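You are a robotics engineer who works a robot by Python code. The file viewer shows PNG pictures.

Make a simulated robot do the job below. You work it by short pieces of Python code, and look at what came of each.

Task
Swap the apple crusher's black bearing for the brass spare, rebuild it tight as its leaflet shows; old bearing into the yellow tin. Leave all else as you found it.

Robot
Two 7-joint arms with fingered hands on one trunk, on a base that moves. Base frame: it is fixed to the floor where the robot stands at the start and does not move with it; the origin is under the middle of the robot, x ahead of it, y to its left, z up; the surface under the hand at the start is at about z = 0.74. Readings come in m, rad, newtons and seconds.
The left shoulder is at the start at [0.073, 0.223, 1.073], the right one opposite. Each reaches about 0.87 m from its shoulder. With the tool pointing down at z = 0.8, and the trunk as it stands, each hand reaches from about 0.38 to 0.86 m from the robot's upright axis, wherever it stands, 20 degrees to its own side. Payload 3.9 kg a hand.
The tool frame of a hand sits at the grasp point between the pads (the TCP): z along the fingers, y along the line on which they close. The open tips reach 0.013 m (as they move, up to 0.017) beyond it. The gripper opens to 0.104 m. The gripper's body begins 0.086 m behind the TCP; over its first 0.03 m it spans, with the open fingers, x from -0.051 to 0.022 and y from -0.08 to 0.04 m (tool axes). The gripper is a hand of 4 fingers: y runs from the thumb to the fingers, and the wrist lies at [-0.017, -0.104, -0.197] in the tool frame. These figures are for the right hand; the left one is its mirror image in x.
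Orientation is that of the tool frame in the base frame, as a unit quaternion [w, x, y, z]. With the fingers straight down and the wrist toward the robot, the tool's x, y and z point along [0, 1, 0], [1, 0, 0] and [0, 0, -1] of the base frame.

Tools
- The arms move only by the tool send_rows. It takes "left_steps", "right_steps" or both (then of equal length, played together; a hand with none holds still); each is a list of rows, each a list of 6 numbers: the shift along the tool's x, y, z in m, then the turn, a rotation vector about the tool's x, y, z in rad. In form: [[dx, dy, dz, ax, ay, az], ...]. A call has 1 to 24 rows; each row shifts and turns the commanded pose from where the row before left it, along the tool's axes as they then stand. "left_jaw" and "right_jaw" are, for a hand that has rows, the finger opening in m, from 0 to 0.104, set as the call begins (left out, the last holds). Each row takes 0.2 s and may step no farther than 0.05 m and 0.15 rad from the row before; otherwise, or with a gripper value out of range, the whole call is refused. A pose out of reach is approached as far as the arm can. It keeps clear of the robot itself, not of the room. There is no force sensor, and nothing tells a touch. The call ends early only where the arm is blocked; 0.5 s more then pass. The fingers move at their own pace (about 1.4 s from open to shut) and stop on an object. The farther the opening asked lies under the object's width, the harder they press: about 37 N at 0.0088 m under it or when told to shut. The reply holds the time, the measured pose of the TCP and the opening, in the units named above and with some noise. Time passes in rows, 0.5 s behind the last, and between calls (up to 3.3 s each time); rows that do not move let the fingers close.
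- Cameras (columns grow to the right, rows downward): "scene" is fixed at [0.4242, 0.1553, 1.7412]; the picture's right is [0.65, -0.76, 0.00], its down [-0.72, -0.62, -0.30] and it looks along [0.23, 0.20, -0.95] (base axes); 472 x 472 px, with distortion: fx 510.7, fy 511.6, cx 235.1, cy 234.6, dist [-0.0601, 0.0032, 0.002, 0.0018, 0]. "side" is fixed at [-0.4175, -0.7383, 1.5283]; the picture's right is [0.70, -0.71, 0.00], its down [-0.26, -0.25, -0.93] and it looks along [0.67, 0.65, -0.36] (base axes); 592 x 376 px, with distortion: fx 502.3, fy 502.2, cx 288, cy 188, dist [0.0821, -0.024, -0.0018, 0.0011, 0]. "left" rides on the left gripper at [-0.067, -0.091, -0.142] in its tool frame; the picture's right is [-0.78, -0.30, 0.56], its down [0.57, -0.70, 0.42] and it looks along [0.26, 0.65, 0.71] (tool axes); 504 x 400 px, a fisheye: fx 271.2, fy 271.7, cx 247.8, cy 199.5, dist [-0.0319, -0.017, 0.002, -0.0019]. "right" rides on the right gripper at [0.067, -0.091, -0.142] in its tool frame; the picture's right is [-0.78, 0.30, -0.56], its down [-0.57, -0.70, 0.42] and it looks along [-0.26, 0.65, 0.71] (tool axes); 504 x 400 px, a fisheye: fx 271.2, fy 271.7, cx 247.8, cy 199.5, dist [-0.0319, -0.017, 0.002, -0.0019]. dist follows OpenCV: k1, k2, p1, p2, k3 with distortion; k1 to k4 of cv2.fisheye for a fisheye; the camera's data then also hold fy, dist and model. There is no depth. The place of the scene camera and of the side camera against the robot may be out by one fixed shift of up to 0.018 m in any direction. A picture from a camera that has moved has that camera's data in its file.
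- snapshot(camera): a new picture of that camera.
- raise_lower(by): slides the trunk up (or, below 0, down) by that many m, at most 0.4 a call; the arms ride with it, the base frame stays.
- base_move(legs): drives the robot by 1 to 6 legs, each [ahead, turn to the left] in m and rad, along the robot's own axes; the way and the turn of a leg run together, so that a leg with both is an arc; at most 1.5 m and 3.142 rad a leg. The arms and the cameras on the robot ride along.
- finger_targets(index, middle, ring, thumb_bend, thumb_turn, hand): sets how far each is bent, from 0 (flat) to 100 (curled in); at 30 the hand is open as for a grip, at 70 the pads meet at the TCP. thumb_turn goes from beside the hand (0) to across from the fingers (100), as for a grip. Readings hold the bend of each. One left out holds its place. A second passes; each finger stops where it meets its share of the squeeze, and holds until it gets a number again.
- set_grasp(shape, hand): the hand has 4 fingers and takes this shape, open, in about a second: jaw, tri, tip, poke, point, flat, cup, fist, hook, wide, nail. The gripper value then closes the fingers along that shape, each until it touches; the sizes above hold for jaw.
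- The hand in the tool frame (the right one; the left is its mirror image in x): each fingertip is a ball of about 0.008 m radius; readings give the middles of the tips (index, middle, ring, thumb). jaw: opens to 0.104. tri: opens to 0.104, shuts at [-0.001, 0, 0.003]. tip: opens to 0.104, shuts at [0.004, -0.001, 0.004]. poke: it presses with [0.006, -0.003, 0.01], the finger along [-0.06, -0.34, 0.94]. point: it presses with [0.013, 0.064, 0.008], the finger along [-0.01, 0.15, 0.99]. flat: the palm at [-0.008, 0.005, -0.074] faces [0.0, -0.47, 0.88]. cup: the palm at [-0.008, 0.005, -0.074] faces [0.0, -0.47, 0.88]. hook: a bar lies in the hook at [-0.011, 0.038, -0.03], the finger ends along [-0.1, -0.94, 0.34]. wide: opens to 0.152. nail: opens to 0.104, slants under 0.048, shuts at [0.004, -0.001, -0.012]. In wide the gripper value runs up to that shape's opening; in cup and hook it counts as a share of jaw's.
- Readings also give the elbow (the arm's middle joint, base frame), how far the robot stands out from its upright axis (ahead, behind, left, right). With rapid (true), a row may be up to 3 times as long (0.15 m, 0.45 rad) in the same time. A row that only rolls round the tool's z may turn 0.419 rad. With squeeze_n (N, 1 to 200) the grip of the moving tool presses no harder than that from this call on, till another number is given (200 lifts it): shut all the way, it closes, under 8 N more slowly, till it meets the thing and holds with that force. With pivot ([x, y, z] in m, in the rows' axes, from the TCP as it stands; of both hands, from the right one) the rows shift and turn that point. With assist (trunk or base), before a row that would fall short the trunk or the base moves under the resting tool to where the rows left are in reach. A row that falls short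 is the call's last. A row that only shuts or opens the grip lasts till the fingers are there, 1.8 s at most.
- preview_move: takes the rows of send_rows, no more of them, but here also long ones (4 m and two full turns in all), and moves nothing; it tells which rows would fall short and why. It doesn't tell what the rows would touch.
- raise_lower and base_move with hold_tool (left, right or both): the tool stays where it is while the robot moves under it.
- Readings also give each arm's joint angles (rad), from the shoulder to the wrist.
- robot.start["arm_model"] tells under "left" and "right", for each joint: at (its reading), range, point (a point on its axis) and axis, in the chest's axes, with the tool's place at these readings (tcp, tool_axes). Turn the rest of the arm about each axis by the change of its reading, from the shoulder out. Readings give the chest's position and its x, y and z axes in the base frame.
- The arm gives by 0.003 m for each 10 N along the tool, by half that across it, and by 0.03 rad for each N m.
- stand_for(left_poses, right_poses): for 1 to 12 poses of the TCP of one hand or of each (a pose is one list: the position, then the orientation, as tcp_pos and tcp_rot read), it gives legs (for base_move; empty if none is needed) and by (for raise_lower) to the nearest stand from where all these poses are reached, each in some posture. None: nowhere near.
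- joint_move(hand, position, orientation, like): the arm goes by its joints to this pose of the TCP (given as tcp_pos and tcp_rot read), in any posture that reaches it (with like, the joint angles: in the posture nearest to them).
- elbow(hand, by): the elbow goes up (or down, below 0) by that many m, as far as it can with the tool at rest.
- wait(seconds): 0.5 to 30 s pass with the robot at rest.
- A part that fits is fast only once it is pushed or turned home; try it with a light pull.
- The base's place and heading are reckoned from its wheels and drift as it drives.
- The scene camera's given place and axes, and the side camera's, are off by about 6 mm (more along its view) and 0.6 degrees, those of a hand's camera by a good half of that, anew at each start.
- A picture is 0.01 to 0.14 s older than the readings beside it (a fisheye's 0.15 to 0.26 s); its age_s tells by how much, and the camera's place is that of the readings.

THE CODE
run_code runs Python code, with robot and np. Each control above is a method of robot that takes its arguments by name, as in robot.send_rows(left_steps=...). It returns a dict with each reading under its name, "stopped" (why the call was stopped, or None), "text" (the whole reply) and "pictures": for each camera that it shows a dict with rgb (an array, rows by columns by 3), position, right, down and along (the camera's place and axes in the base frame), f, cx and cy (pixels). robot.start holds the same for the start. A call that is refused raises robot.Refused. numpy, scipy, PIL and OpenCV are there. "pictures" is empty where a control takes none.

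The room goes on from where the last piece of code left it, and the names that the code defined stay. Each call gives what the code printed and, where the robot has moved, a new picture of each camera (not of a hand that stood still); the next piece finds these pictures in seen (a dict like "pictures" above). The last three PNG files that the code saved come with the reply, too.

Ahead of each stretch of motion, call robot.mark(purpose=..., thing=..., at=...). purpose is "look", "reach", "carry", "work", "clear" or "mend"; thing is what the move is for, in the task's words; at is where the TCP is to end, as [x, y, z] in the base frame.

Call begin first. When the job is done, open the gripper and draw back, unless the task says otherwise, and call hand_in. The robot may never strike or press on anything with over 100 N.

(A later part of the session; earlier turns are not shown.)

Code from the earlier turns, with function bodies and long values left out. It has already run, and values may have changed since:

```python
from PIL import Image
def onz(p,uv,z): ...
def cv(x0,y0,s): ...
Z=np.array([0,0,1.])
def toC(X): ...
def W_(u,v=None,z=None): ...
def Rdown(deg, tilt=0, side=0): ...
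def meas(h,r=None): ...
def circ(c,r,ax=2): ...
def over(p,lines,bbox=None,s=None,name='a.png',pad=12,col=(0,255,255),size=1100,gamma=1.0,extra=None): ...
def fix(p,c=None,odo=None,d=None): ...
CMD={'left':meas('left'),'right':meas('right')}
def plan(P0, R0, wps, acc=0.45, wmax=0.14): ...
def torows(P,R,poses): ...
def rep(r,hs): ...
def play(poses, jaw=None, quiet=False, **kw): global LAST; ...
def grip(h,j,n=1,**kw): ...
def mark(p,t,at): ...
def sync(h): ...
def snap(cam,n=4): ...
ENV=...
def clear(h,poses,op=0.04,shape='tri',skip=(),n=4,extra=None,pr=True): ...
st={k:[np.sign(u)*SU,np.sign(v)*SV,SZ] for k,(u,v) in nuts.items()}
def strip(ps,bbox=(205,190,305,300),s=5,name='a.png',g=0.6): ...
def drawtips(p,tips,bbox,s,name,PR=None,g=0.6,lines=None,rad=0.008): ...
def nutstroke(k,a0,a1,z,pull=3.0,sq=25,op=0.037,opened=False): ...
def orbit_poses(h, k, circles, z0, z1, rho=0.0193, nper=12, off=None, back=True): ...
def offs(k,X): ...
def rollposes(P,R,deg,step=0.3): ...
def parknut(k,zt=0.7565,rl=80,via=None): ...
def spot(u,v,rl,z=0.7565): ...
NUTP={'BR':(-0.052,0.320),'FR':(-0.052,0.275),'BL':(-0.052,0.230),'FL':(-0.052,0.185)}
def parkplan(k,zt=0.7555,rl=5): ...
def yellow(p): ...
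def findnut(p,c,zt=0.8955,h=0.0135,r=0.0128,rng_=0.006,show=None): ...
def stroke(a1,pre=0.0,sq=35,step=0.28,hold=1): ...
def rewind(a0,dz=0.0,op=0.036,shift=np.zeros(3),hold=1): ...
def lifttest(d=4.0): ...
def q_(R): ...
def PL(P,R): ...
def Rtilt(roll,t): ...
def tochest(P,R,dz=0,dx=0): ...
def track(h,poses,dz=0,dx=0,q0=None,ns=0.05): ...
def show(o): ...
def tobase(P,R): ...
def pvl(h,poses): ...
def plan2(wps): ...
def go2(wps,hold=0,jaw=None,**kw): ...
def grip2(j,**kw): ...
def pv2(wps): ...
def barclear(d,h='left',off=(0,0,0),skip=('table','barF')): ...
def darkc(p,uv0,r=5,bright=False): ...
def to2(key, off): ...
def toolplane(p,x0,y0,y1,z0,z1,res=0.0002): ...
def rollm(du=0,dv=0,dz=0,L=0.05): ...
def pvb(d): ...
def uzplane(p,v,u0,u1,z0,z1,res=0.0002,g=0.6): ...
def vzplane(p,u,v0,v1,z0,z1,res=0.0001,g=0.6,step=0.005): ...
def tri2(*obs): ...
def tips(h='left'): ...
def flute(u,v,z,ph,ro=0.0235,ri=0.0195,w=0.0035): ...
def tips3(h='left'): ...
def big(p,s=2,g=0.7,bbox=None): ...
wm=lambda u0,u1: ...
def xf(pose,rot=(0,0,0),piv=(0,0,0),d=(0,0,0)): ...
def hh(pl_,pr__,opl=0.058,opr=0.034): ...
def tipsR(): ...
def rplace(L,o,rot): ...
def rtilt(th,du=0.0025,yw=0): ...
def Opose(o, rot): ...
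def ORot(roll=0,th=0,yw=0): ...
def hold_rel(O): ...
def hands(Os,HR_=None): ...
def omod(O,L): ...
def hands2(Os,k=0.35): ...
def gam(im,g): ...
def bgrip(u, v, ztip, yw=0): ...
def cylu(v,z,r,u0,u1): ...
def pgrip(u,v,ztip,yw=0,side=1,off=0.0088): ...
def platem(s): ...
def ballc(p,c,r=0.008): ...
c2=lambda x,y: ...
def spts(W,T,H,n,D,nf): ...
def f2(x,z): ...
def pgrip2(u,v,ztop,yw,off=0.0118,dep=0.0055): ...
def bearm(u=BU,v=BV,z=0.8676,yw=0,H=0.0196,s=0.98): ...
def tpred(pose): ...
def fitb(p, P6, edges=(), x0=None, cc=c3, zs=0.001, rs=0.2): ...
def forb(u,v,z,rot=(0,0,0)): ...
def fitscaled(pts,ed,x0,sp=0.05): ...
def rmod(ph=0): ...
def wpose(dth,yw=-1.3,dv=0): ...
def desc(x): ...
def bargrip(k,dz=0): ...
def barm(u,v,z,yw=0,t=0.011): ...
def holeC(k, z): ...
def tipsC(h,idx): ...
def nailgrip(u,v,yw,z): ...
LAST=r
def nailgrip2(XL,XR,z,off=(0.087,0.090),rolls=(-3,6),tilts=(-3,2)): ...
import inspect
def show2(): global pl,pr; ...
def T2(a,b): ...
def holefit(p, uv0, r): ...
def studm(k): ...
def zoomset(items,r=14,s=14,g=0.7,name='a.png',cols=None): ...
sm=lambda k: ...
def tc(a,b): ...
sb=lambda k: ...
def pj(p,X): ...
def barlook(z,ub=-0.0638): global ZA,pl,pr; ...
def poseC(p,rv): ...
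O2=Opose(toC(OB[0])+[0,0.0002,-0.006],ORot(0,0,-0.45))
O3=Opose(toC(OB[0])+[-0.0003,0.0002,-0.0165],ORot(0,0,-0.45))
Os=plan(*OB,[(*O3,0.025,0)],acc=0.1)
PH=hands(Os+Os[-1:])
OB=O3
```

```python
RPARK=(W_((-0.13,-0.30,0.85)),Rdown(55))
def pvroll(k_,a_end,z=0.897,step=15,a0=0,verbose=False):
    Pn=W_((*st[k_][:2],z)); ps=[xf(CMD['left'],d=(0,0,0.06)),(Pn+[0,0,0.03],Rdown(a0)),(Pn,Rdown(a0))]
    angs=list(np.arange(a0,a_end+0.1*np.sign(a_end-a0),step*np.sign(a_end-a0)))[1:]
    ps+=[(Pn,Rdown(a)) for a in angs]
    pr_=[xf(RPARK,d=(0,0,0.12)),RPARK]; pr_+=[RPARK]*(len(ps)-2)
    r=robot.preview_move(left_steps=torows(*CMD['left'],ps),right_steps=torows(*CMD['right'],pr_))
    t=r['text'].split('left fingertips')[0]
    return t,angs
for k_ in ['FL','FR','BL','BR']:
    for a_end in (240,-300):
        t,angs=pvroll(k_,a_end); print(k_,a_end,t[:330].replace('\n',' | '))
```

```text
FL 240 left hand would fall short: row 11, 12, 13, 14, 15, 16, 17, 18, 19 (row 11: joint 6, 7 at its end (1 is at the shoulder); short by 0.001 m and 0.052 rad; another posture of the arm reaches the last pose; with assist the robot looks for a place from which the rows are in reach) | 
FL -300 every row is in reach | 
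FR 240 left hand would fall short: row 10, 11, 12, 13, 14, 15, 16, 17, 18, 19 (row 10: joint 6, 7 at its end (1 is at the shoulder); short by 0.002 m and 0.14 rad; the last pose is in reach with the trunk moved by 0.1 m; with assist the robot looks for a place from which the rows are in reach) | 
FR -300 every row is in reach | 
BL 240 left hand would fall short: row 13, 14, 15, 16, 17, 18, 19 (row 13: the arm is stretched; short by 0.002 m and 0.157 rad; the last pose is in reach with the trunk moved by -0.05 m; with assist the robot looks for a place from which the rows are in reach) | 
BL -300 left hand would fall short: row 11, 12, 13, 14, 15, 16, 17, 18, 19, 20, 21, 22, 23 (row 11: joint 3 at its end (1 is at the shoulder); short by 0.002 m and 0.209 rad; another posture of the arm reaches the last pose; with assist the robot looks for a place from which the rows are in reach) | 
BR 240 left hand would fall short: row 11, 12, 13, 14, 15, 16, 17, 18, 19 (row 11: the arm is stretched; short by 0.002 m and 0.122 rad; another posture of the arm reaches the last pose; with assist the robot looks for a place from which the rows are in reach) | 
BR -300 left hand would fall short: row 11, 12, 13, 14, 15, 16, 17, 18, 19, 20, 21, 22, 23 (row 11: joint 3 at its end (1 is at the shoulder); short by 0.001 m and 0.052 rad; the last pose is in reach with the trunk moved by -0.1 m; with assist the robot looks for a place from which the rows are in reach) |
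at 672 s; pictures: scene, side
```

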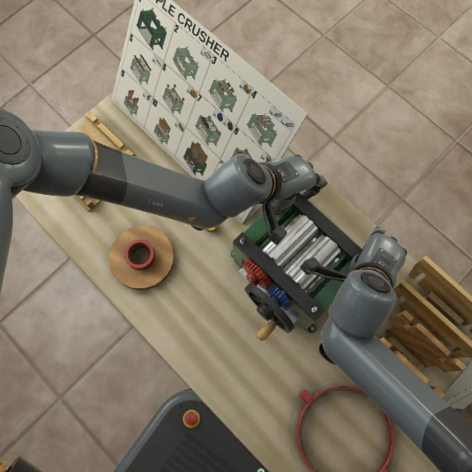

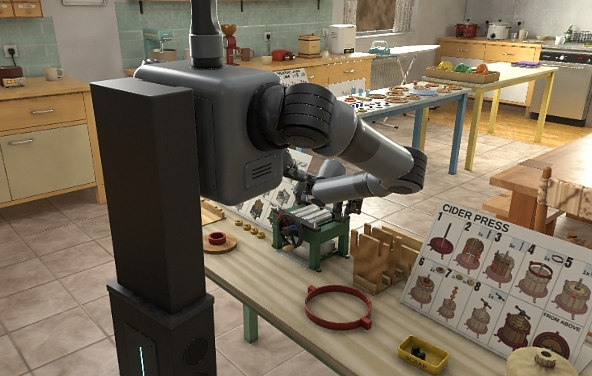

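```python
def simroll(k_,dz=0,q0=None,a0=0,lo=-300,hi=150,step=10,ns=0.05,pr_every=3,z=0.897):
    Pn=W_((*st[k_][:2],z))
    ps=plan(*CMD['left'],[(Pn,Rdown(a0),0.1,0)])
    q=np.array(LAST['left_joint angles'] if q0 is None else q0)
    o=[]
    for i,p in enumerate(ps):
        q=track('left',[p],dz=dz*(i+1)/len(ps),q0=q,ns=ns)[0][0]
    res={}
    for angs in (np.arange(a0,hi+1,step),np.arange(a0,lo-1,-step)):
        t=track('left',[(Pn,Rdown(a)) for a in angs],dz=dz,q0=q,ns=ns)
        for a,x in zip(angs,t): res[a]=x
    A=sorted(res)
    for i,a in enumerate(A):
        if i%pr_every==0:
            x=res[a]; rate=np.abs(res[A[min(i+1,len(A)-1)]][0]-res[A[max(i-1,0)]][0]).max()/np.radians(2*step)
            print('  %4d'%a,x[0].round(2),'e=%.3f m=%.2f j%d rate %.1f'%(x[1],x[2],x[3]+1,rate))
    return res
for k_,dz in [('FL',0),('FL',-0.12),('BR',0),('BR',-0.12)]:
    print(k_,dz); _=simroll(k_,dz)
```

```text
FL 0
  -300 [ 1.52  0.85 -2.02  1.77 -2.18  1.25 -0.75] e=0.000 m=0.55 j3 rate 0.3
  -270 [ 1.49  0.74 -1.98  1.56 -1.87  1.41 -0.5 ] e=0.000 m=0.59 j3 rate 0.6
  -240 [ 1.44  0.68 -1.94  1.33 -1.59  1.52 -0.27] e=0.000 m=0.49 j6 rate 0.5
  -210 [ 1.38  0.66 -1.91  1.13 -1.32  1.57 -0.02] e=0.000 m=0.44 j6 rate 0.5
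  -180 [ 1.32  0.7  -1.9   1.02 -1.05  1.54  0.26] e=0.000 m=0.46 j6 rate 0.6
  -150 [ 1.31  0.8  -1.96  1.06 -0.76  1.38  0.56] e=0.000 m=0.60 j3 rate 0.6
  -120 [ 1.37  0.93 -2.13  1.24 -0.43  1.08  0.8 ] e=0.000 m=0.44 j3 rate 0.7
   -90 [ 1.52  1.02 -2.4   1.52  0.02  0.67  0.87] e=0.000 m=0.16 j3 rate 1.0
   -60 [ 1.58  1.14 -2.45  1.86  0.69  0.21  0.6 ] e=0.000 m=0.12 j3 rate 1.1
   -30 [ 0.96  1.35 -1.73  2.02  0.35 -0.32  1.02] e=0.000 m=0.50 j4 rate 1.3
     0 [ 0.81  1.29 -1.6   2.09  0.14 -0.76  1.58] e=0.000 m=0.42 j4 rate 0.9
    30 [ 0.69  1.13 -1.44  2.1   0.2  -1.26  1.89] e=0.000 m=0.41 j4 rate 0.9
    60 [ 0.63  0.91 -1.28  2.    0.32 -1.68  2.18] e=0.000 m=0.33 j6 rate 0.7
    90 [ 0.61  0.71 -1.14  1.83  0.48 -1.98  2.52] e=0.000 m=0.03 j6 rate 1.1
   120 [ 0.81  0.69 -1.21  1.65  0.94 -1.98  2.97] e=0.021 m=0.03 j7 rate 0.7
   150 [ 1.01  0.07 -0.89  0.45  0.82 -1.98  2.97] e=0.083 m=0.03 j7 rate 2.4
FL -0.12
  -300 [ 2.25  0.43 -2.54  2.35  1.18 -1.04 -2.97] e=0.092 m=0.03 j3 rate 0.2
  -270 [ 2.22  0.54 -2.54  2.27  1.47 -0.99 -2.97] e=0.057 m=0.03 j3 rate 1.4
  -240 [ 1.56  0.99 -1.76  1.97  1.63 -1.76 -2.97] e=0.038 m=0.03 j7 rate 1.0
  -210 [ 1.42  0.9  -1.56  1.74  1.83 -1.84 -2.72] e=0.000 m=0.17 j6 rate 0.7
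  -180 [ 1.29  0.93 -1.38  1.62  1.98 -1.82 -2.34] e=0.000 m=0.18 j6 rate 0.7
  -150 [ 1.17  1.02 -1.23  1.61  2.08 -1.68 -1.97] e=0.000 m=0.33 j6 rate 0.7
  -120 [ 1.12  1.17 -1.21  1.71  2.16 -1.39 -1.61] e=0.000 m=0.62 j6 rate 0.7
   -90 [ 1.16  1.36 -1.34  1.9   2.18 -0.98 -1.22] e=0.000 m=0.61 j4 rate 0.9
   -60 [ 1.3   1.52 -1.59  2.14  1.89 -0.56 -0.57] e=0.000 m=0.37 j4 rate 1.9
   -30 [ 1.19  1.59 -1.67  2.31  0.88 -0.47  0.67] e=0.000 m=0.20 j4 rate 2.1
     0 [ 1.11  1.53 -1.64  2.37  0.47 -0.84  1.45] e=0.000 m=0.14 j4 rate 1.0
    30 [ 1.04  1.35 -1.51  2.38  0.51 -1.34  1.89] e=0.000 m=0.13 j4 rate 0.9
    60 [ 1.04  1.15 -1.41  2.29  0.71 -1.75  2.3 ] e=0.000 m=0.23 j4 rate 0.8
    90 [ 1.14  1.   -1.4   2.13  1.06 -1.95  2.77] e=0.000 m=0.05 j6 rate 0.9
   120 [ 1.19  0.93 -1.35  1.84  1.38 -1.98  2.97] e=0.048 m=0.03 j7 rate 0.9
   150 [ 2.09  0.41 -2.54  1.52  2.67 -1.32  2.97] e=0.035 m=0.03 j3 rate 0.3
BR 0
  -300 [ 1.99  0.04 -2.54  1.77  1.18 -0.82 -2.97] e=0.093 m=0.03 j3 rate 0.3
  -270 [ 1.68  0.4  -2.05  1.55  1.29 -1.42 -2.97] e=0.187 m=0.03 j7 rate 1.5
  -240 [ 1.35  0.31 -1.61  1.05  1.43 -1.78 -2.97] e=0.152 m=0.03 j7 rate 1.0
  -210 [ 1.33 -0.07 -1.48  0.48  1.58 -1.84 -2.88] e=0.071 m=0.12 j7 rate 0.5
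  -180 [ 1.27  0.   -1.23  0.48  1.58 -1.83 -2.6 ] e=0.045 m=0.17 j6 rate 0.8
  -150 [ 1.21  0.06 -1.01  0.48  1.59 -1.72 -2.2 ] e=0.033 m=0.29 j6 rate 0.7
  -120 [ 1.22  0.14 -1.13  0.48  1.88 -1.45 -1.84] e=0.000 m=0.44 j4 rate 1.0
   -90 [ 1.14  0.52 -1.33  1.14  1.95 -0.95 -1.17] e=0.000 m=0.92 j5 rate 1.2
   -60 [ 1.35  0.68 -1.78  1.49  1.72 -0.36 -0.28] e=0.000 m=0.78 j3 rate 2.8
   -30 [ 1.11  0.73 -1.62  1.61  0.66 -0.57  0.93] e=0.000 m=0.90 j4 rate 1.3
     0 [ 1.03  0.64 -1.55  1.62  0.42 -0.98  1.49] e=0.000 m=0.89 j4 rate 0.8
    30 [ 0.95  0.46 -1.43  1.51  0.39 -1.39  1.82] e=0.000 m=0.62 j6 rate 0.7
    60 [ 0.94  0.23 -1.31  1.27  0.43 -1.69  2.13] e=0.000 m=0.31 j6 rate 0.6
    90 [ 0.99 -0.01 -1.16  0.88  0.52 -1.85  2.43] e=0.000 m=0.16 j6 rate 1.0
   120 [ 1.36 -0.17 -1.77  0.43  1.56 -1.73  2.82] e=0.013 m=0.19 j7 rate 2.1
   150 [ 1.33 -0.1  -1.49  0.43  1.57 -1.84  2.97] e=0.070 m=0.03 j7 rate 0.3
BR -0.12
  -300 [ 2.27  0.19 -2.54  2.02  1.14 -0.75 -2.97] e=0.107 m=0.03 j3 rate 0.5
  -270 [ 2.18  0.65 -2.25  1.77  1.71 -1.44 -2.97] e=0.311 m=0.03 j7 rate 3.5
  -240 [ 1.45  0.29 -1.45  1.29  1.51 -1.98 -2.97] e=0.070 m=0.03 j7 rate 0.9
  -210 [ 1.52  0.02 -1.49  0.58  1.76 -1.98 -2.97] e=0.010 m=0.03 j7 rate 1.7
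  -180 [ 1.52 -0.06 -1.3   0.27  1.8  -1.98 -2.66] e=0.017 m=0.03 j6 rate 1.1
  -150 [ 1.42  0.04 -0.94  0.36  1.67 -1.89 -2.17] e=0.000 m=0.12 j6 rate 1.3
  -120 [ 1.29  0.45 -1.12  1.01  1.97 -1.49 -1.52] e=0.000 m=0.51 j6 rate 1.0
   -90 [ 1.26  0.7  -1.24  1.4   1.95 -1.05 -0.97] e=0.000 m=0.91 j5 rate 1.2
   -60 [ 1.36  0.87 -1.51  1.71  1.62 -0.63 -0.15] e=0.000 m=0.80 j4 rate 2.0
   -30 [ 1.3   0.89 -1.54  1.86  0.9  -0.73  0.86] e=0.000 m=0.66 j4 rate 1.5
     0 [ 1.28  0.8  -1.54  1.88  0.67 -1.1   1.48] e=0.000 m=0.63 j4 rate 0.9
    30 [ 1.26  0.63 -1.48  1.78  0.69 -1.5   1.89] e=0.000 m=0.51 j6 rate 0.8
    60 [ 1.3   0.45 -1.44  1.58  0.87 -1.79  2.28] e=0.000 m=0.22 j6 rate 0.7
    90 [ 1.38  0.28 -1.44  1.29  1.15 -1.94  2.66] e=0.000 m=0.07 j6 rate 0.7
   120 [ 1.47  0.11 -1.47  0.88  1.47 -1.98  2.97] e=0.001 m=0.03 j7 rate 2.1
   150 [ 1.57 -0.27 -2.54  0.06  2.71 -1.98  2.97] e=0.020 m=0.03 j3 rate 2.9
at 672 s; pictures: none, as the robot has not moved
```

```python
import re
def pvrange(k_,dzt,step=12):
    out=[]
    for a_end in (200,-250):
        t,angs=pvroll(k_,a_end,z=0.897+dzt,step=step)
        m=re.search(r'left hand would fall short: row (\d+).*?\(row \d+: ([^;]*);',t)
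        out.append(('%d (%s)'%(([0,0,0,0]+angs)[int(m.group(1))-1],m.group(2)[:22])) if m else '%d+'%angs[-1])
    return out
for dzt in (0.10,0.17,0.24):
    for k_ in ['FL','FR','BL','BR']: print(dzt,k_,pvrange(k_,dzt))
for k_,dz in [('FL',-0.17),('BL',-0.17)]:
    print(k_,dz); _=simroll(k_,dz,lo=-210,hi=120)
```

```text
0.1 FL ['108 (joint 6, 7 at its end )', '-228 (joint 7 at its end (1 )']
0.1 FR ['96 (the arm would meet the)', '-240+']
0.1 BL ['156 (joint 7 at its end (1 )', '-144 (the arm is stretched)']
0.1 BR ['132 (joint 7 at its end (1 )', '-144 (the arm is stretched)']
0.17 FL ['144 (joint 3, 7 at its end )', '-228 (joint 6, 7 at its end )']
0.17 FR ['108 (the arm would meet the)', '-240+']
0.17 BL ['156 (joint 3, 7 at its end )', '-204 (joint 6, 7 at its end )']
0.17 BR ['144 (the arm would meet the)', '-156 (joint 6 at its end (1 )']
0.24 FL ['144 (joint 3, 7 at its end )', '-228 (joint 6, 7 at its end )']
0.24 FR ['120 (the arm would meet the)', '-240+']
0.24 BL ['156 (joint 3, 5, 7 at its e)', '-192 (joint 6, 7 at its end )']
0.24 BR ['144 (the arm would meet the)', '-156 (joint 6 at its end (1 )']
FL -0.17
  -210 [ 1.51  0.95 -1.54  1.78  1.92 -1.9  -2.71] e=0.000 m=0.11 j6 rate 0.4
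  -180 [ 1.37  0.98 -1.35  1.66  2.06 -1.89 -2.31] e=0.000 m=0.12 j6 rate 0.8
  -150 [ 1.24  1.07 -1.19  1.65  2.15 -1.74 -1.92] e=0.000 m=0.26 j6 rate 0.7
  -120 [ 1.18  1.22 -1.16  1.75  2.22 -1.45 -1.55] e=0.000 m=0.55 j6 rate 0.7
   -90 [ 1.21  1.42 -1.28  1.94  2.23 -1.06 -1.17] e=0.000 m=0.57 j4 rate 0.9
   -60 [ 1.32  1.59 -1.48  2.18  1.96 -0.67 -0.55] e=0.000 m=0.33 j4 rate 1.7
   -30 [ 1.29  1.67 -1.61  2.38  1.12 -0.55  0.55] e=0.000 m=0.13 j4 rate 2.1
     0 [ 1.26  1.61 -1.63  2.46  0.65 -0.87  1.37] e=0.000 m=0.06 j4 rate 1.2
    30 [ 1.2   1.43 -1.52  2.46  0.67 -1.35  1.87] e=0.000 m=0.06 j4 rate 0.9
    60 [ 1.23  1.23 -1.46  2.36  0.89 -1.75  2.32] e=0.000 m=0.15 j4 rate 0.9
    90 [ 1.37  1.08 -1.49  2.19  1.25 -1.92  2.8 ] e=0.000 m=0.09 j6 rate 0.9
   120 [ 1.39  0.99 -1.44  1.87  1.55 -1.98  2.97] e=0.049 m=0.03 j7 rate 0.4
BL -0.17
  -210 [ 1.52  0.59 -1.52  1.13  1.78 -1.98 -2.97] e=0.018 m=0.03 j7 rate 0.7
  -180 [ 1.59  0.39 -1.71  0.61  2.16 -1.98 -2.81] e=0.000 m=0.03 j6 rate 0.6
  -150 [ 1.41  0.5  -1.2   0.66  1.96 -1.97 -2.27] e=0.000 m=0.03 j6 rate 1.2
  -120 [ 1.3   0.73 -1.1   0.97  2.07 -1.71 -1.74] e=0.000 m=0.30 j6 rate 0.9
   -90 [ 1.25  0.98 -1.17  1.31  2.14 -1.29 -1.26] e=0.000 m=0.71 j6 rate 0.9
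   -60 [ 1.36  1.19 -1.43  1.64  2.07 -0.82 -0.7 ] e=0.000 m=0.79 j5 rate 1.4
   -30 [ 1.59  1.28 -1.82  1.9   1.48 -0.49  0.34] e=0.000 m=0.61 j4 rate 2.4
     0 [ 1.62  1.26 -1.91  2.    0.89 -0.7   1.32] e=0.000 m=0.51 j4 rate 1.2
    30 [ 1.49  1.15 -1.72  1.99  0.86 -1.17  1.78] e=0.000 m=0.52 j4 rate 0.8
    60 [ 1.47  0.97 -1.62  1.86  1.01 -1.55  2.17] e=0.000 m=0.46 j6 rate 0.7
    90 [ 1.51  0.8  -1.61  1.63  1.28 -1.77  2.54] e=0.000 m=0.23 j6 rate 0.7
   120 [ 1.6   0.64 -1.68  1.32  1.63 -1.86  2.87] e=0.000 m=0.13 j7 rate 0.4
at 672 s; pictures: scene, side
```

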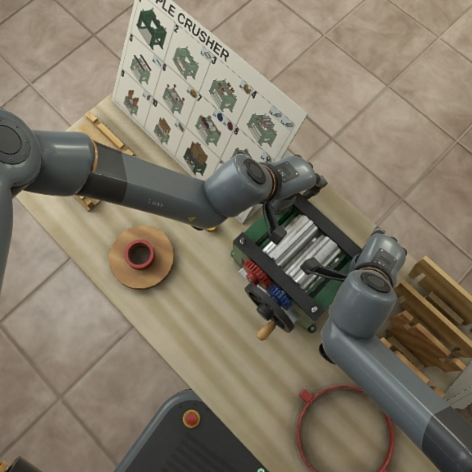

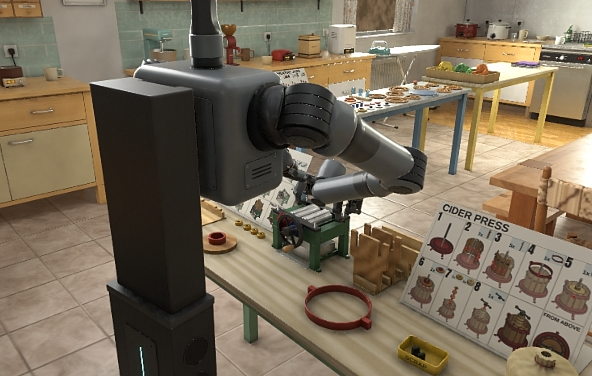

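```python
ENV0=dict(ENV)
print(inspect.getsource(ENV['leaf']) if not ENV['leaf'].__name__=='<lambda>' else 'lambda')
LH=(W_((-0.066,0.183,0.87)),Rdown(5))
PL=plan(*CMD['left'],[(*xf(CMD['left'],d=(0,-0.002,0.055)),0.12,0.02),(W_((-0.045,0.11,0.935)),Rdown(0),0.2,0.04),(*LH,0.2,0)])
PR=plan(*CMD['right'],[(*xf(CMD['right'],d=(0,0,0.06)),0.12,0.02),(W_((-0.10,-0.17,0.96)),Rdown(30),0.2,0.05),(W_((-0.14,-0.285,0.93)),Rdown(50),0.2,0.04),(*RPARK,0.2,0)])
print(len(PL),len(PR)); clear('left',PL[2:],0.034,'tri'); clear('left',PL[-1:],0.104,'tri'); clear('right',PR[2:],0.034,'tri'); clear('right',PR[-1:],0.104,'tri')
N=max(len(PL),len(PR)); print(min(hh(PL[min(i,len(PL)-1)],PR[min(i,len(PR)-1)],0.034,0.034)[0] for i in range(N)))
pvb({'left':PL,'right':PR})
print([hh((W_((*st['FR'][:2],0.897)),Rdown(a)),RPARK,0.036,0.034)[0] for a in range(-210,120,30)])
```

```text
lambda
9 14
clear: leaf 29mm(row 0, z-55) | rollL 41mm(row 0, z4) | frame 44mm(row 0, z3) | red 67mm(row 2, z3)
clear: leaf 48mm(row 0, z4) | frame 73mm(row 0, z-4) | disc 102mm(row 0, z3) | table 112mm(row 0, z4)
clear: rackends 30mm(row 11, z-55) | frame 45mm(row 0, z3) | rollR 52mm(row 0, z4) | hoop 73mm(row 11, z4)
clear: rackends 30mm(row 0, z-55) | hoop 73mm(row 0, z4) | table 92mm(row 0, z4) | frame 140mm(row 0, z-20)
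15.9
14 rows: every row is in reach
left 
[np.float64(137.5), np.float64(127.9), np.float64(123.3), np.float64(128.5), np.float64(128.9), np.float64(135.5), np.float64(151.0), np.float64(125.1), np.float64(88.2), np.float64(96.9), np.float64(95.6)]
at 672 s; pictures: scene, side
```

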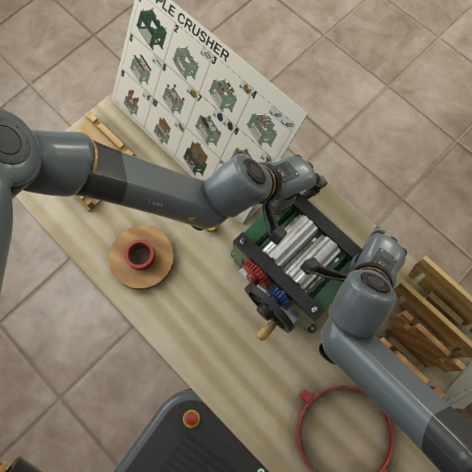

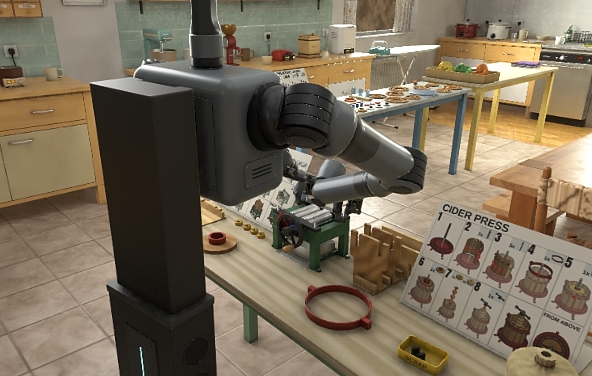

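```python
mark('clear','back bar',CMD['left'][0]+0.055*Z)
grip2(0.034)
mark('reach','thumb nut (front left)',W_((-0.0565,0.183,0.755)))
play({'left':PL,'right':PR})
r=robot.raise_lower(by=-0.235,hold_tool='both'); LAST=r; print(r['stopped'],r['chest position']); rep(r,['left','right'])
r=robot.set_grasp(shape='tri',hand='left'); LAST=r; rep(r,['left'])
pl=snap('left',6); pr=snap('right',6); ps=snap('scene',6)
Image.fromarray(big(pl,2.2)).save('a.png'); Image.fromarray(big(pr,2.2)).save('b.png'); Image.fromarray(big(ps,5,0.8,(140,150,390,360))).save('c.png')
```

```text
left t=673.6 C=[ 65.4  77.2 867.2] roll=-7.2 err mm=[ 3.1 -1.6  2. ] deg=[-0.   0.1 -0.2] open=0.0336 q=[ 1.18  0.97 -1.94  1.54  0.17 -0.35  1.77] 
right t=673.6 C=[ 63.9 -88.5 864.6] roll=6.4 err mm=[ 1.   0.6 -0.7] deg=[-0.1 -0.2  0. ] open=0.0342 q=[ 0.94  0.54 -1.54  1.52  0.26 -1.07  1.73] 
left t=676.9 C=[-64.4 181.9 870.7] roll=4.6 err mm=[ 1.6 -1.1  0.7] deg=[ 0.1 -0.4 -0.4] open=0.0340 q=[ 1.1   1.38 -2.03  1.89 -0.1  -0.49  1.98] 
right t=676.9 C=[-128.7 -299.9  850.5] roll=55.0 err mm=[1.3 0.1 0.5] deg=[-0.  -0.1 -0. ] open=0.0342 q=[ 0.61  1.4  -1.67  2.13 -0.24 -0.34  1.28] 
None [0.1378, 0.0741, 1.2116]
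left t=679.1 C=[-64.2 181.7 870.7] roll=4.6 err mm=[ 1.8 -1.3  0.7] deg=[ 0.1 -0.4 -0.4] open=0.0340 q=[ 1.44  1.6  -2.18  2.18  0.24 -0.53  1.68] 
right t=679.1 C=[-128.  -300.1  850.7] roll=54.8 err mm=[ 2.  -0.1  0.7] deg=[-0.  -0.1 -0.2] open=0.0342 q=[ 0.94  1.67 -1.84  2.47  0.08 -0.39  1.09] 
left t=680.0 C=[-64.1 181.5 870.4] roll=4.6 err mm=[ 1.9 -1.5  0.4] deg=[ 0.1 -0.4 -0.4] open=0.0918 q=[ 1.44  1.6  -2.17  2.17  0.24 -0.53  1.68]
at 680 s; pictures: scene, right, left, side, a.png, b.png, c.png
```

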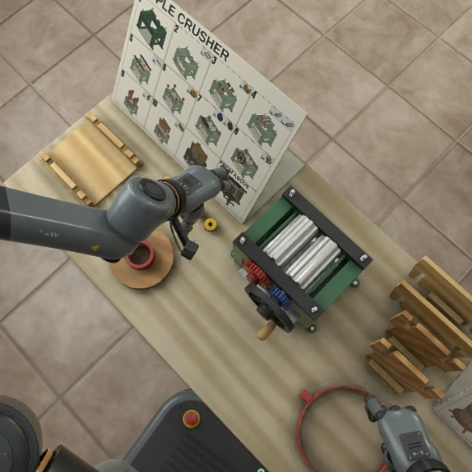

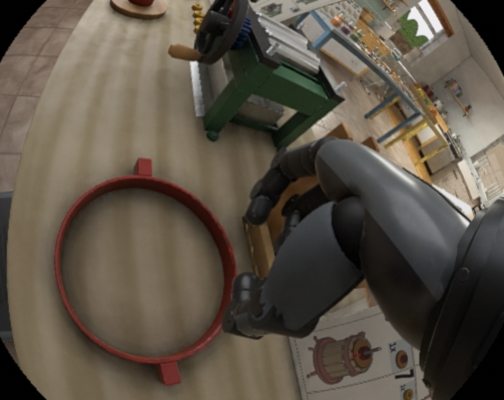

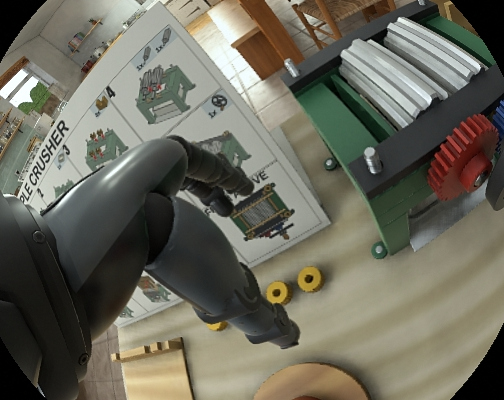

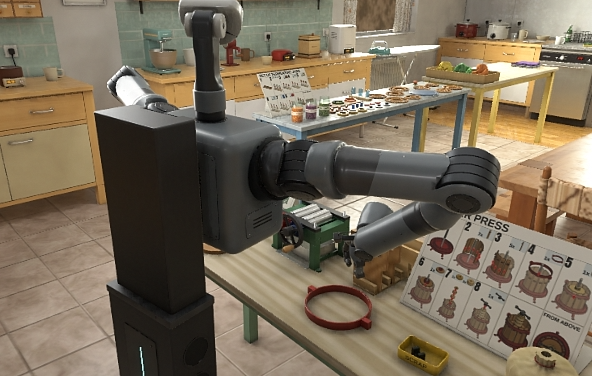

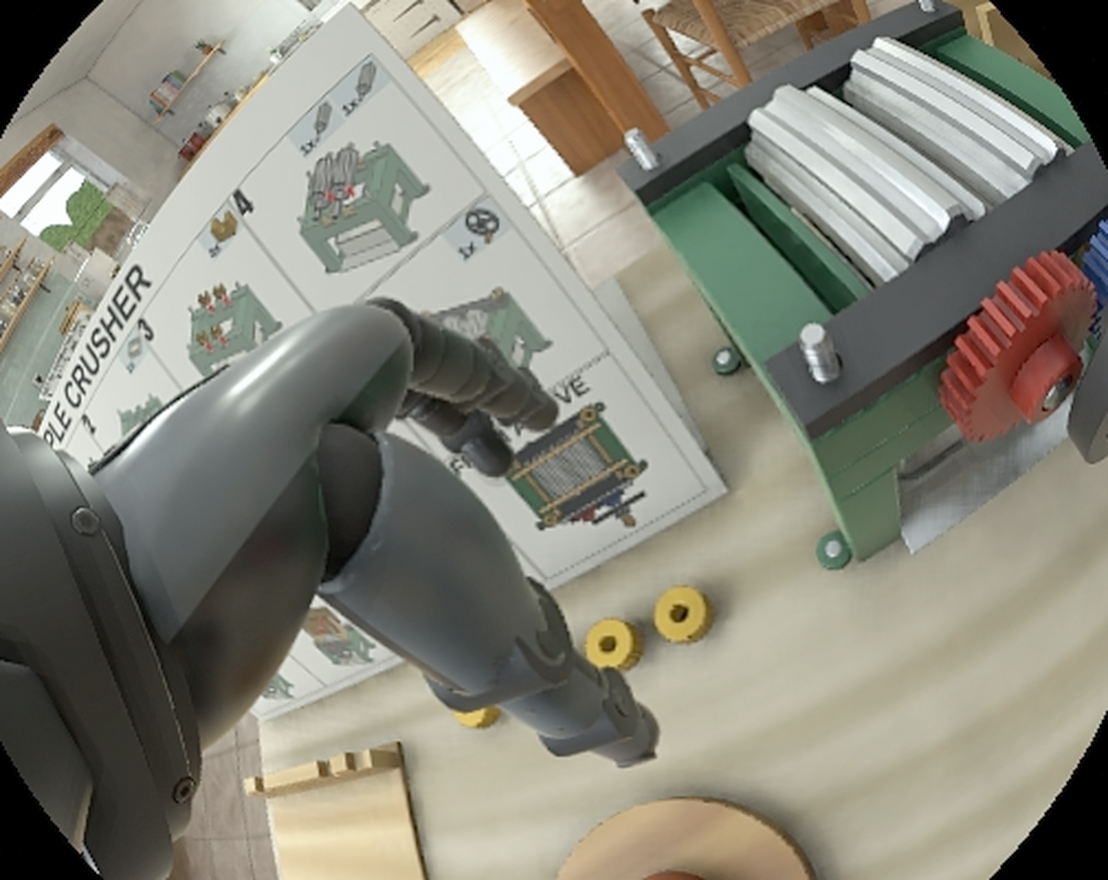

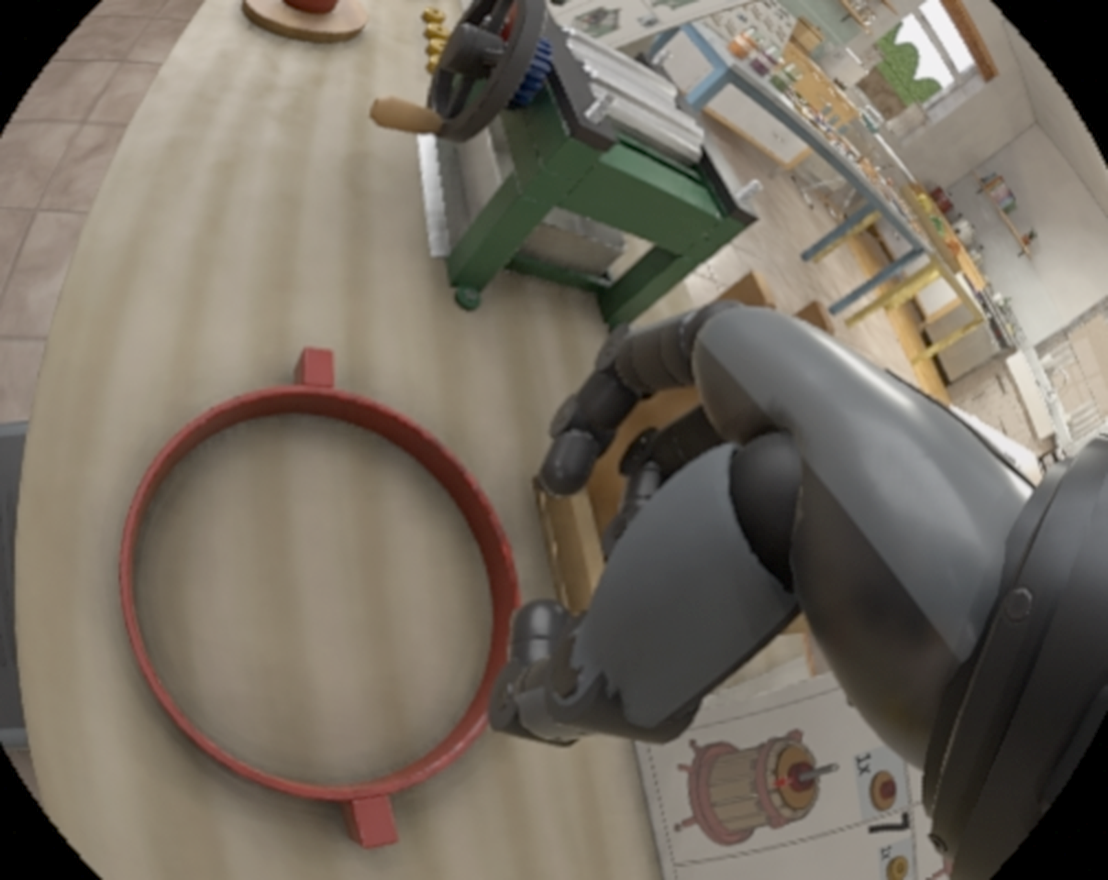

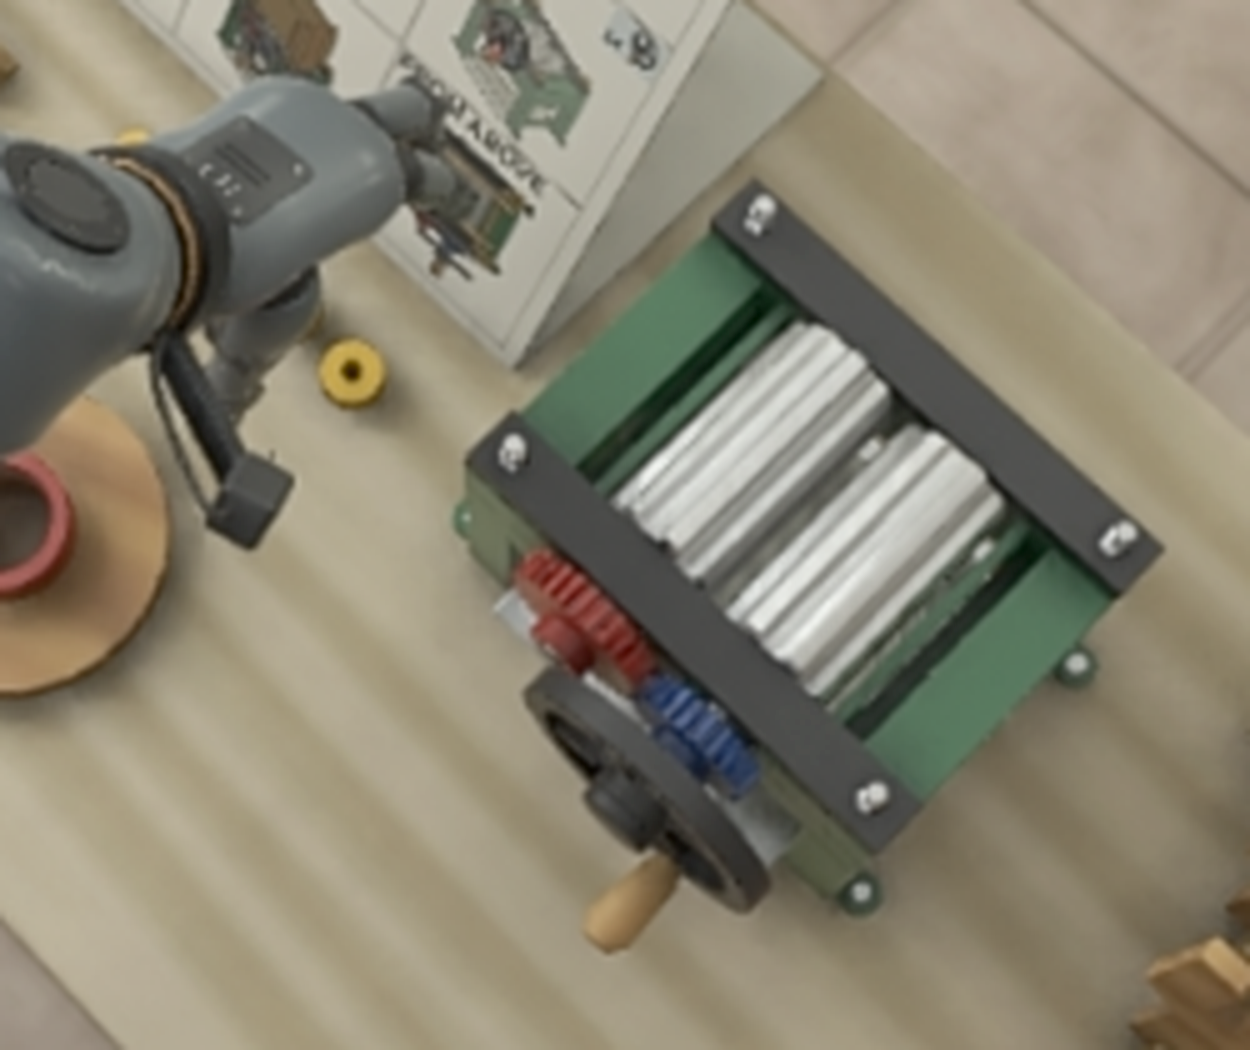

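```python
for k_ in ['FL','BL']:
    for zt in (0.7555,0.757):
        print(k_,zt,findnut(pl,NUTP[k_],zt=zt),findnut(ps,NUTP[k_],zt=zt) if k_=='FL' else '')
o,_=findnut(pl,NUTP['FL'],zt=0.7555,show='a.png')
print(LAST['left_fingertips'])
# FL stud in this picture
over(pl,circ([*st['FL'][:2],0.897],0.003)+circ([*st['FL'][:2],0.881],0.004)+circ([*st['BL'][:2],0.897],0.003)+circ([*st['BL'][:2],0.881],0.004)+barm(-0.0638,0,0.881,0,0.0095),bbox=(270,40,430,210),s=6,gamma=0.7,name='b.png');
```

```text
FL 0.7555 (array([-0.0559,  0.1862,  0.7555]), np.float64(0.7218226194381714)) (array([-0.0573,  0.1845,  0.7555]), np.float64(0.7121545672416687))
FL 0.757 (array([-0.0564,  0.1858,  0.757 ]), np.float64(0.7320411801338196)) (array([-0.0575,  0.184 ,  0.757 ]), np.float64(0.7138991951942444))
BL 0.7555 (array([-0.0543,  0.2255,  0.7555]), np.float64(0.7555732727050781)) 
BL 0.757 (array([-0.0548,  0.2249,  0.757 ]), np.float64(0.7572839260101318)) 
a.png left cv(274,244,9)
[[-0.0124, 0.0567, 0.0027], [0.01, 0.0547, 0.0041], [0.0304, -0.0068, -0.054], [-0.0005, -0.0576, 0.0017]]
b.png left cv(270,40,6)
at 680 s; pictures: a.png, b.png
```

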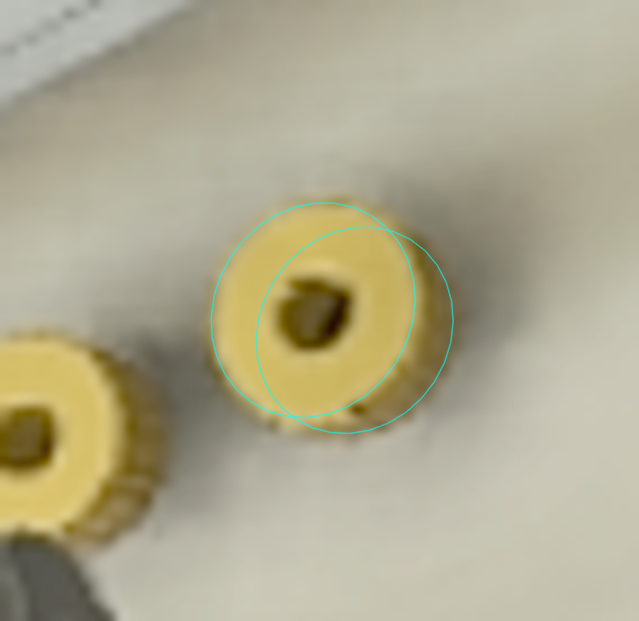

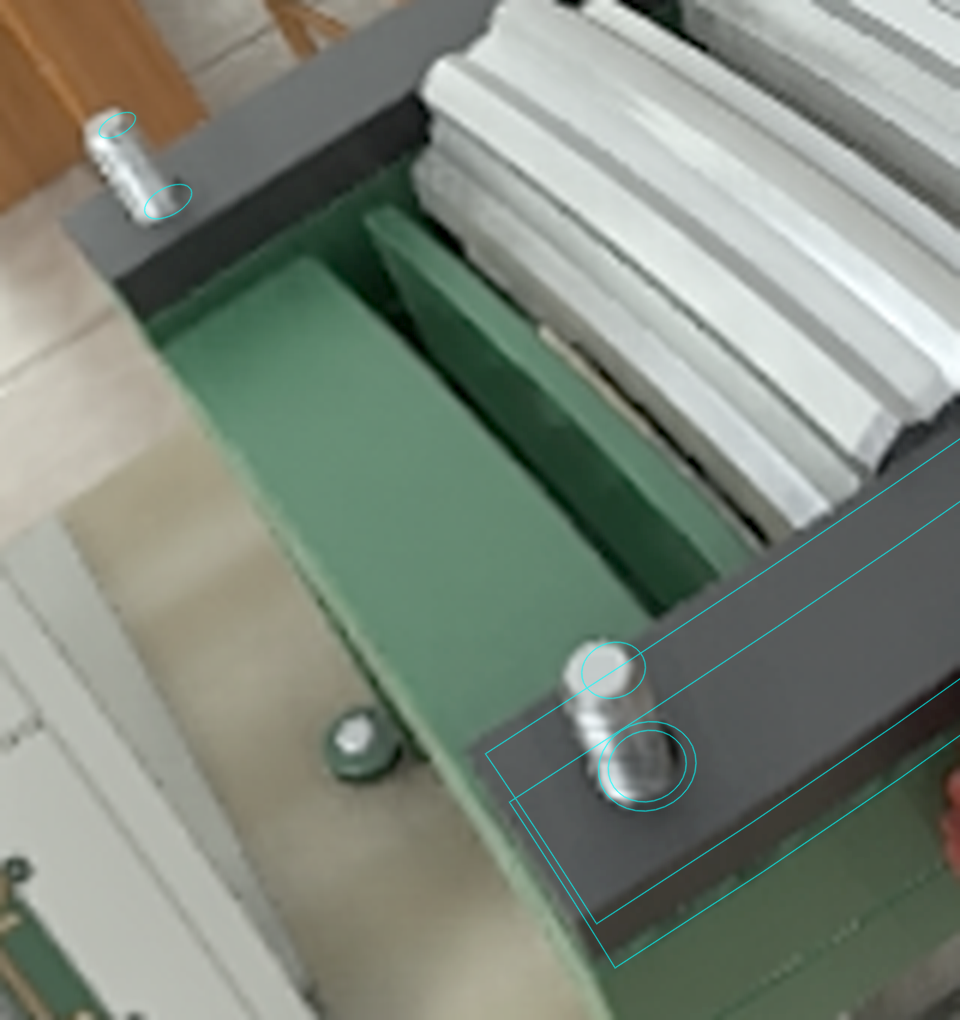

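```python
RPARK=(W_((-0.11,-0.425,0.87)),Rdown(60))
NP=(W_((-0.0585,0.1852,0.7545)),Rdown(5))
PL=plan(*CMD['left'],[(*xf(NP,d=(-0.002,0,0.035)),0.10,0.01),(*NP,0.05,0)])
PR=plan(*CMD['right'],[(*RPARK,0.12,0)])
clear('left',PL,0.04,'tri'); clear('right',PR,0.034,'tri'); print(len(PL),len(PR))
play({'left':PL,'right':PR},{'left':0.040})
p0=snap('left',6); print(findnut(p0,(-0.0568,0.1845),zt=0.756))
grip('left',0.0,squeeze_n=20)
pl=snap('left',6); print(findnut(pl,(-0.0568,0.1845),zt=0.756),LAST['left_fingertips'])
Image.fromarray(np.hstack([big(p0,5,0.7,(190,170,310,310)),big(pl,5,0.7,(190,170,310,310))])).save('a.png')
```

```text
clear: table -4mm(row 7, z4) | leaf 13mm(row 7, z-4) | disc 53mm(row 7, z-22) | red 59mm(row 7, z-150)
clear: rackends 25mm(row 1, z-55) | hoop 75mm(row 0, z4) | table 94mm(row 0, z4) | pleaf 116mm(row 6, z4)
8 7
left t=682.2 C=[-55.8 184.3 753.7] roll=4.6 err mm=[ 2.7 -0.9 -0.8] deg=[ 0.1 -0.2 -0.4] open=0.0402 q=[ 1.09  1.34 -2.02  1.84 -0.11 -0.47  2.  ] 
right t=682.2 C=[-107.9 -423.6  870.1] roll=60.2 err mm=[2.1 1.4 0.1] deg=[-0.  -0.1  0.2] open=0.0342 q=[ 1.18  2.02 -1.9   2.48  1.57 -0.26 -0.42] 
(array([-0.0567,  0.1848,  0.756 ]), np.float64(0.6330823302268982))
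left t=683.9 C=[-56.6 183.8 754.6] roll=4.6 err mm=[ 1.9 -1.4  0.1] deg=[ 0.1 -0.4 -0.4] open=0.0177 q=[ 1.09  1.34 -2.02  1.84 -0.11 -0.47  2.  ] 
(array([-0.0562,  0.1858,  0.756 ]), np.float64(0.35306861996650696)) [[-0.0087, 0.0156, 0.0038], [0.0113, 0.0161, 0.004], [0.0295, -0.0074, -0.0592], [0.0006, -0.0187, 0.0024]]
at 684 s; pictures: scene, right, left, side, a.png
```

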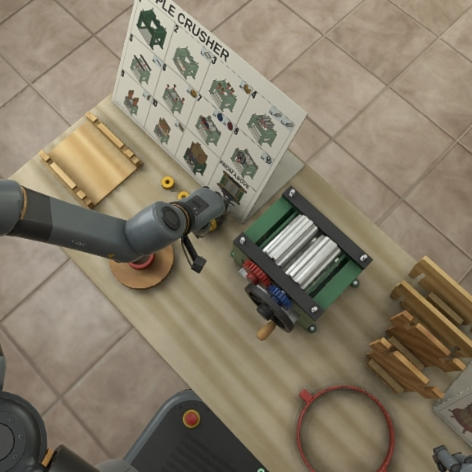

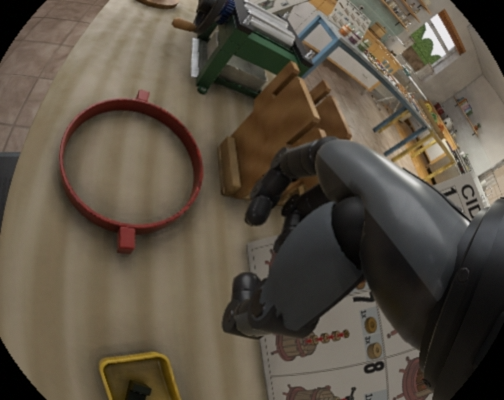

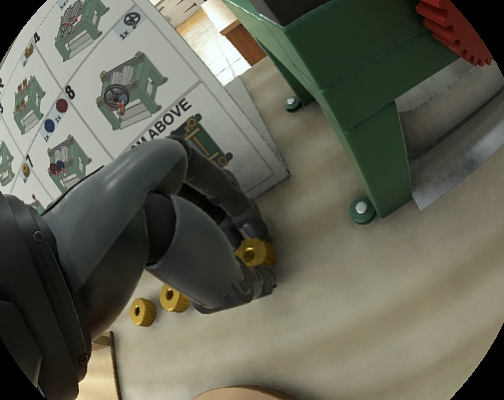

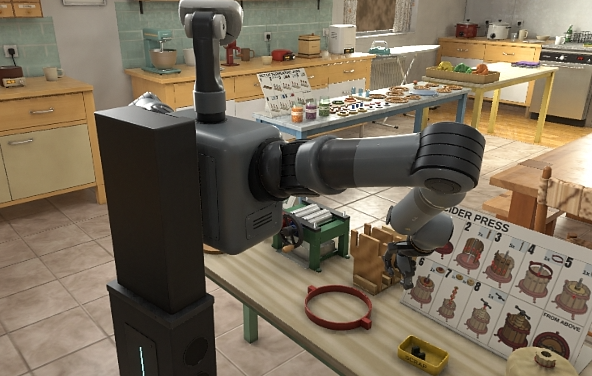

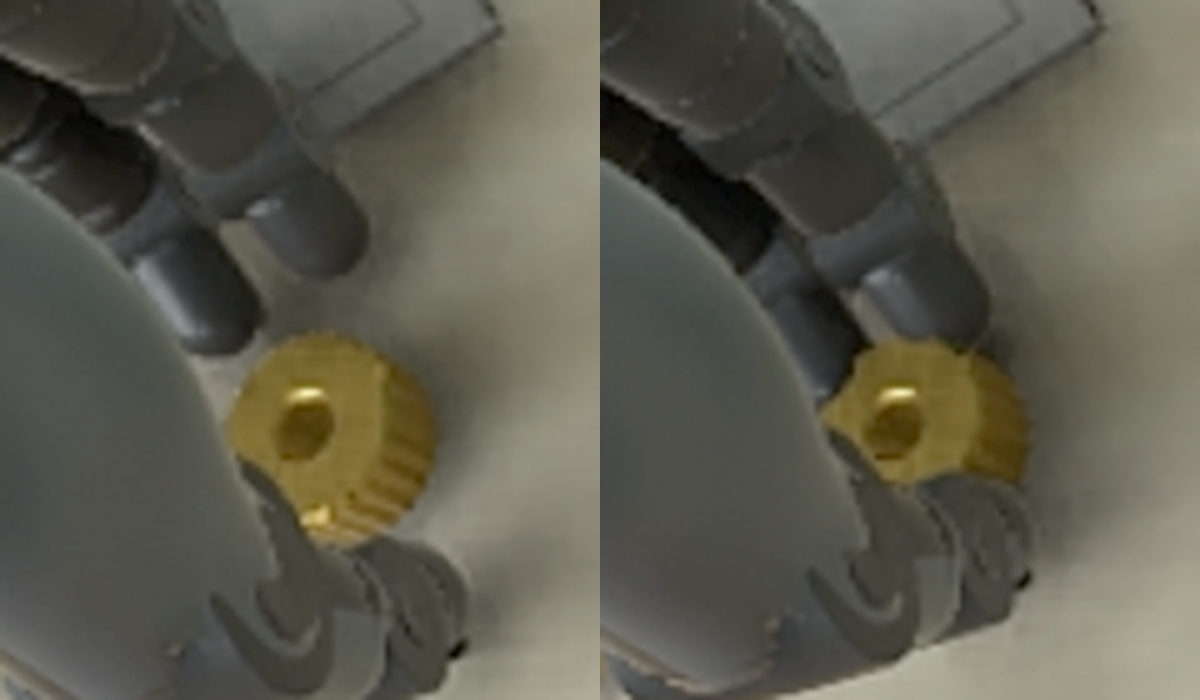

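```python
pr=snap('right',4)
for uv in [(100,360),(163,353),(135,354)]: print('tin rim',toC(onz(fix(pr),np.array(uv,float),0.775)))
clear('right',[xf(RPARK,d=(0,0,-0.09))],0.034,'tri')
for pos,ro in [((-0.11,-0.425,0.87),60),((-0.11,-0.425,0.83),60),((-0.11,-0.425,0.87),90),((-0.11,-0.425,0.87),110),((-0.13,-0.33,0.87),110),((-0.13,-0.33,0.85),130)]:
    ps_=plan(*CMD['right'],[(W_(pos),Rdown(ro),0.1,0)]); q=track('right',ps_)[-1][0]
    for dz in (-0.03,-0.06,-0.09,-0.12): o=track('right',[ps_[-1]],dz=dz,q0=q)[0]; q=o[0]
    print(pos,ro,q.round(2),round(o[1],4))
Cn=cv(190,170,5)
P,R=meas('left'); uvh=Cn(893-600,424)
for zt in (0.7555,0.757): X=onz(fix(pl),uvh,zt); print(zt,toC(X),(R.T@(X-P)*1000).round(1))
print(uvh)
```

```text
tin rim [-0.1974 -0.4969  0.775 ]
tin rim [-0.1401 -0.4904  0.775 ]
tin rim [-0.1656 -0.4907  0.775 ]
clear: hoop 16mm(row 0, z4) | table 22mm(row 0, z4) | rackends 68mm(row 0, z-50) | pleaf 72mm(row 0, z4)
(-0.11, -0.425, 0.87) 60 [ 2.36  2.54 -2.51  2.48  1.69 -1.08 -0.51] 0.0205
(-0.11, -0.425, 0.83) 60 [ 2.19  2.43 -2.54  2.48  1.67 -0.86 -0.55] 0.0149
(-0.11, -0.425, 0.87) 90 [ 1.3   2.12 -1.48  2.38  2.4  -0.93 -1.21] 0.0
(-0.11, -0.425, 0.87) 110 [ 1.24  1.99 -1.38  2.27  2.45 -1.14 -1.48] 0.0
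(-0.13, -0.33, 0.87) 110 [ 1.23  1.85 -1.28  2.44  2.33 -0.97 -1.16] 0.0
(-0.13, -0.33, 0.85) 130 [ 1.12  1.69 -1.19  2.33  2.31 -1.16 -1.41] 0.0
0.7555 [-0.056   0.1869  0.7555] [ 3.1  0.9 -0.9]
0.757 [-0.0569  0.1861  0.757 ] [ 2.4 -0.  -2.4]
[248.2 254.4]
at 684 s; pictures: none, as the robot has not moved
```

```python
NOFF=np.array([0.002,0.0003,0])
def nutpose(k_,a,z,off=None,c=None):
    R=Rdown(a); c=st[k_][:2] if c is None else c
    return W_((c[0],c[1],z))-R@(NOFF if off is None else off),R
A0=112
HV=nutpose('FL',A0,0.945)
PL=plan(*CMD['left'],[(*xf(CMD['left'],d=(-0.002,0,0.03)),0.10,0.01),(W_((-0.066,0.175,0.87)),Rdown(20),0.2,0.04),(W_((-0.066,0.14,0.945)),Rdown(75),0.2,0.03),(*HV,0.15,0)],wmax=0.145)
clear('left',PL[1:],0.02,'tri'); r=pvb({'left':PL})
if r['text'].startswith('every row'):
    mark('carry','thumb nut (front left)',W_((*st['FL'][:2],0.899)))
    play({'left':PL})
    r=robot.raise_lower(by=-0.07,hold_tool='left'); LAST=r; print(r['stopped'],r['chest position']); sync('right'); rep(r,['left','right'])
    pl=snap('left',8); pr=snap('right',4)
    over(pl,circ([*st['FL'][:2],0.897],0.003)+circ([*st['FL'][:2],0.881],0.004)+barm(-0.0638,0,0.881,0,0.0095),bbox=(220,210,330,310),s=10,gamma=0.7,name='a.png');
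```

```text
Traceback (most recent call last):
  File "code287", line 8, in <module>
    clear('left',PL[1:],0.02,'tri'); r=pvb({'left':PL})
    ~~~~~^^^^^^^^^^^^^^^^^^^^^^^^^^
  File "code54", line 43, in clear
    d=f(X)-S[:,3]; j=d.argmin()
      ~^^^
  File "code230", line 4, in <lambda>
    ENV['wheel']=lambda X:np.minimum.reduce([d_cylu(X,-0.119,-0.106,-AV,AZ,0.055),d_cylu(X,-0.134,-0.104,-AV,AZ,0.015),d_cylu(X,-0.166,-0.11,HV,HZ,0.011)])
                                                                                                                       ~~~~~~^^^^^^^^^^^^^^^^^^^^^^^^^^^^
  File "code54", line 20, in d_cylu
    q=np.c_[np.maximum(u0-X[:,0],X[:,0]-u1),np.hypot(X[:,1]-v,X[:,2]-z)-r]; return np.linalg.norm(np.maximum(q,0),axis=1)+np.minimum(q.max(1),0)
                                                     ~~~~~~^~
ValueError: setting an array element with a sequence. The requested array has an inhomogeneous shape after 2 dimensions. The detected shape was (2, 3) + inhomogeneous part.
at 684 s; pictures: none, as the robot has not moved
```

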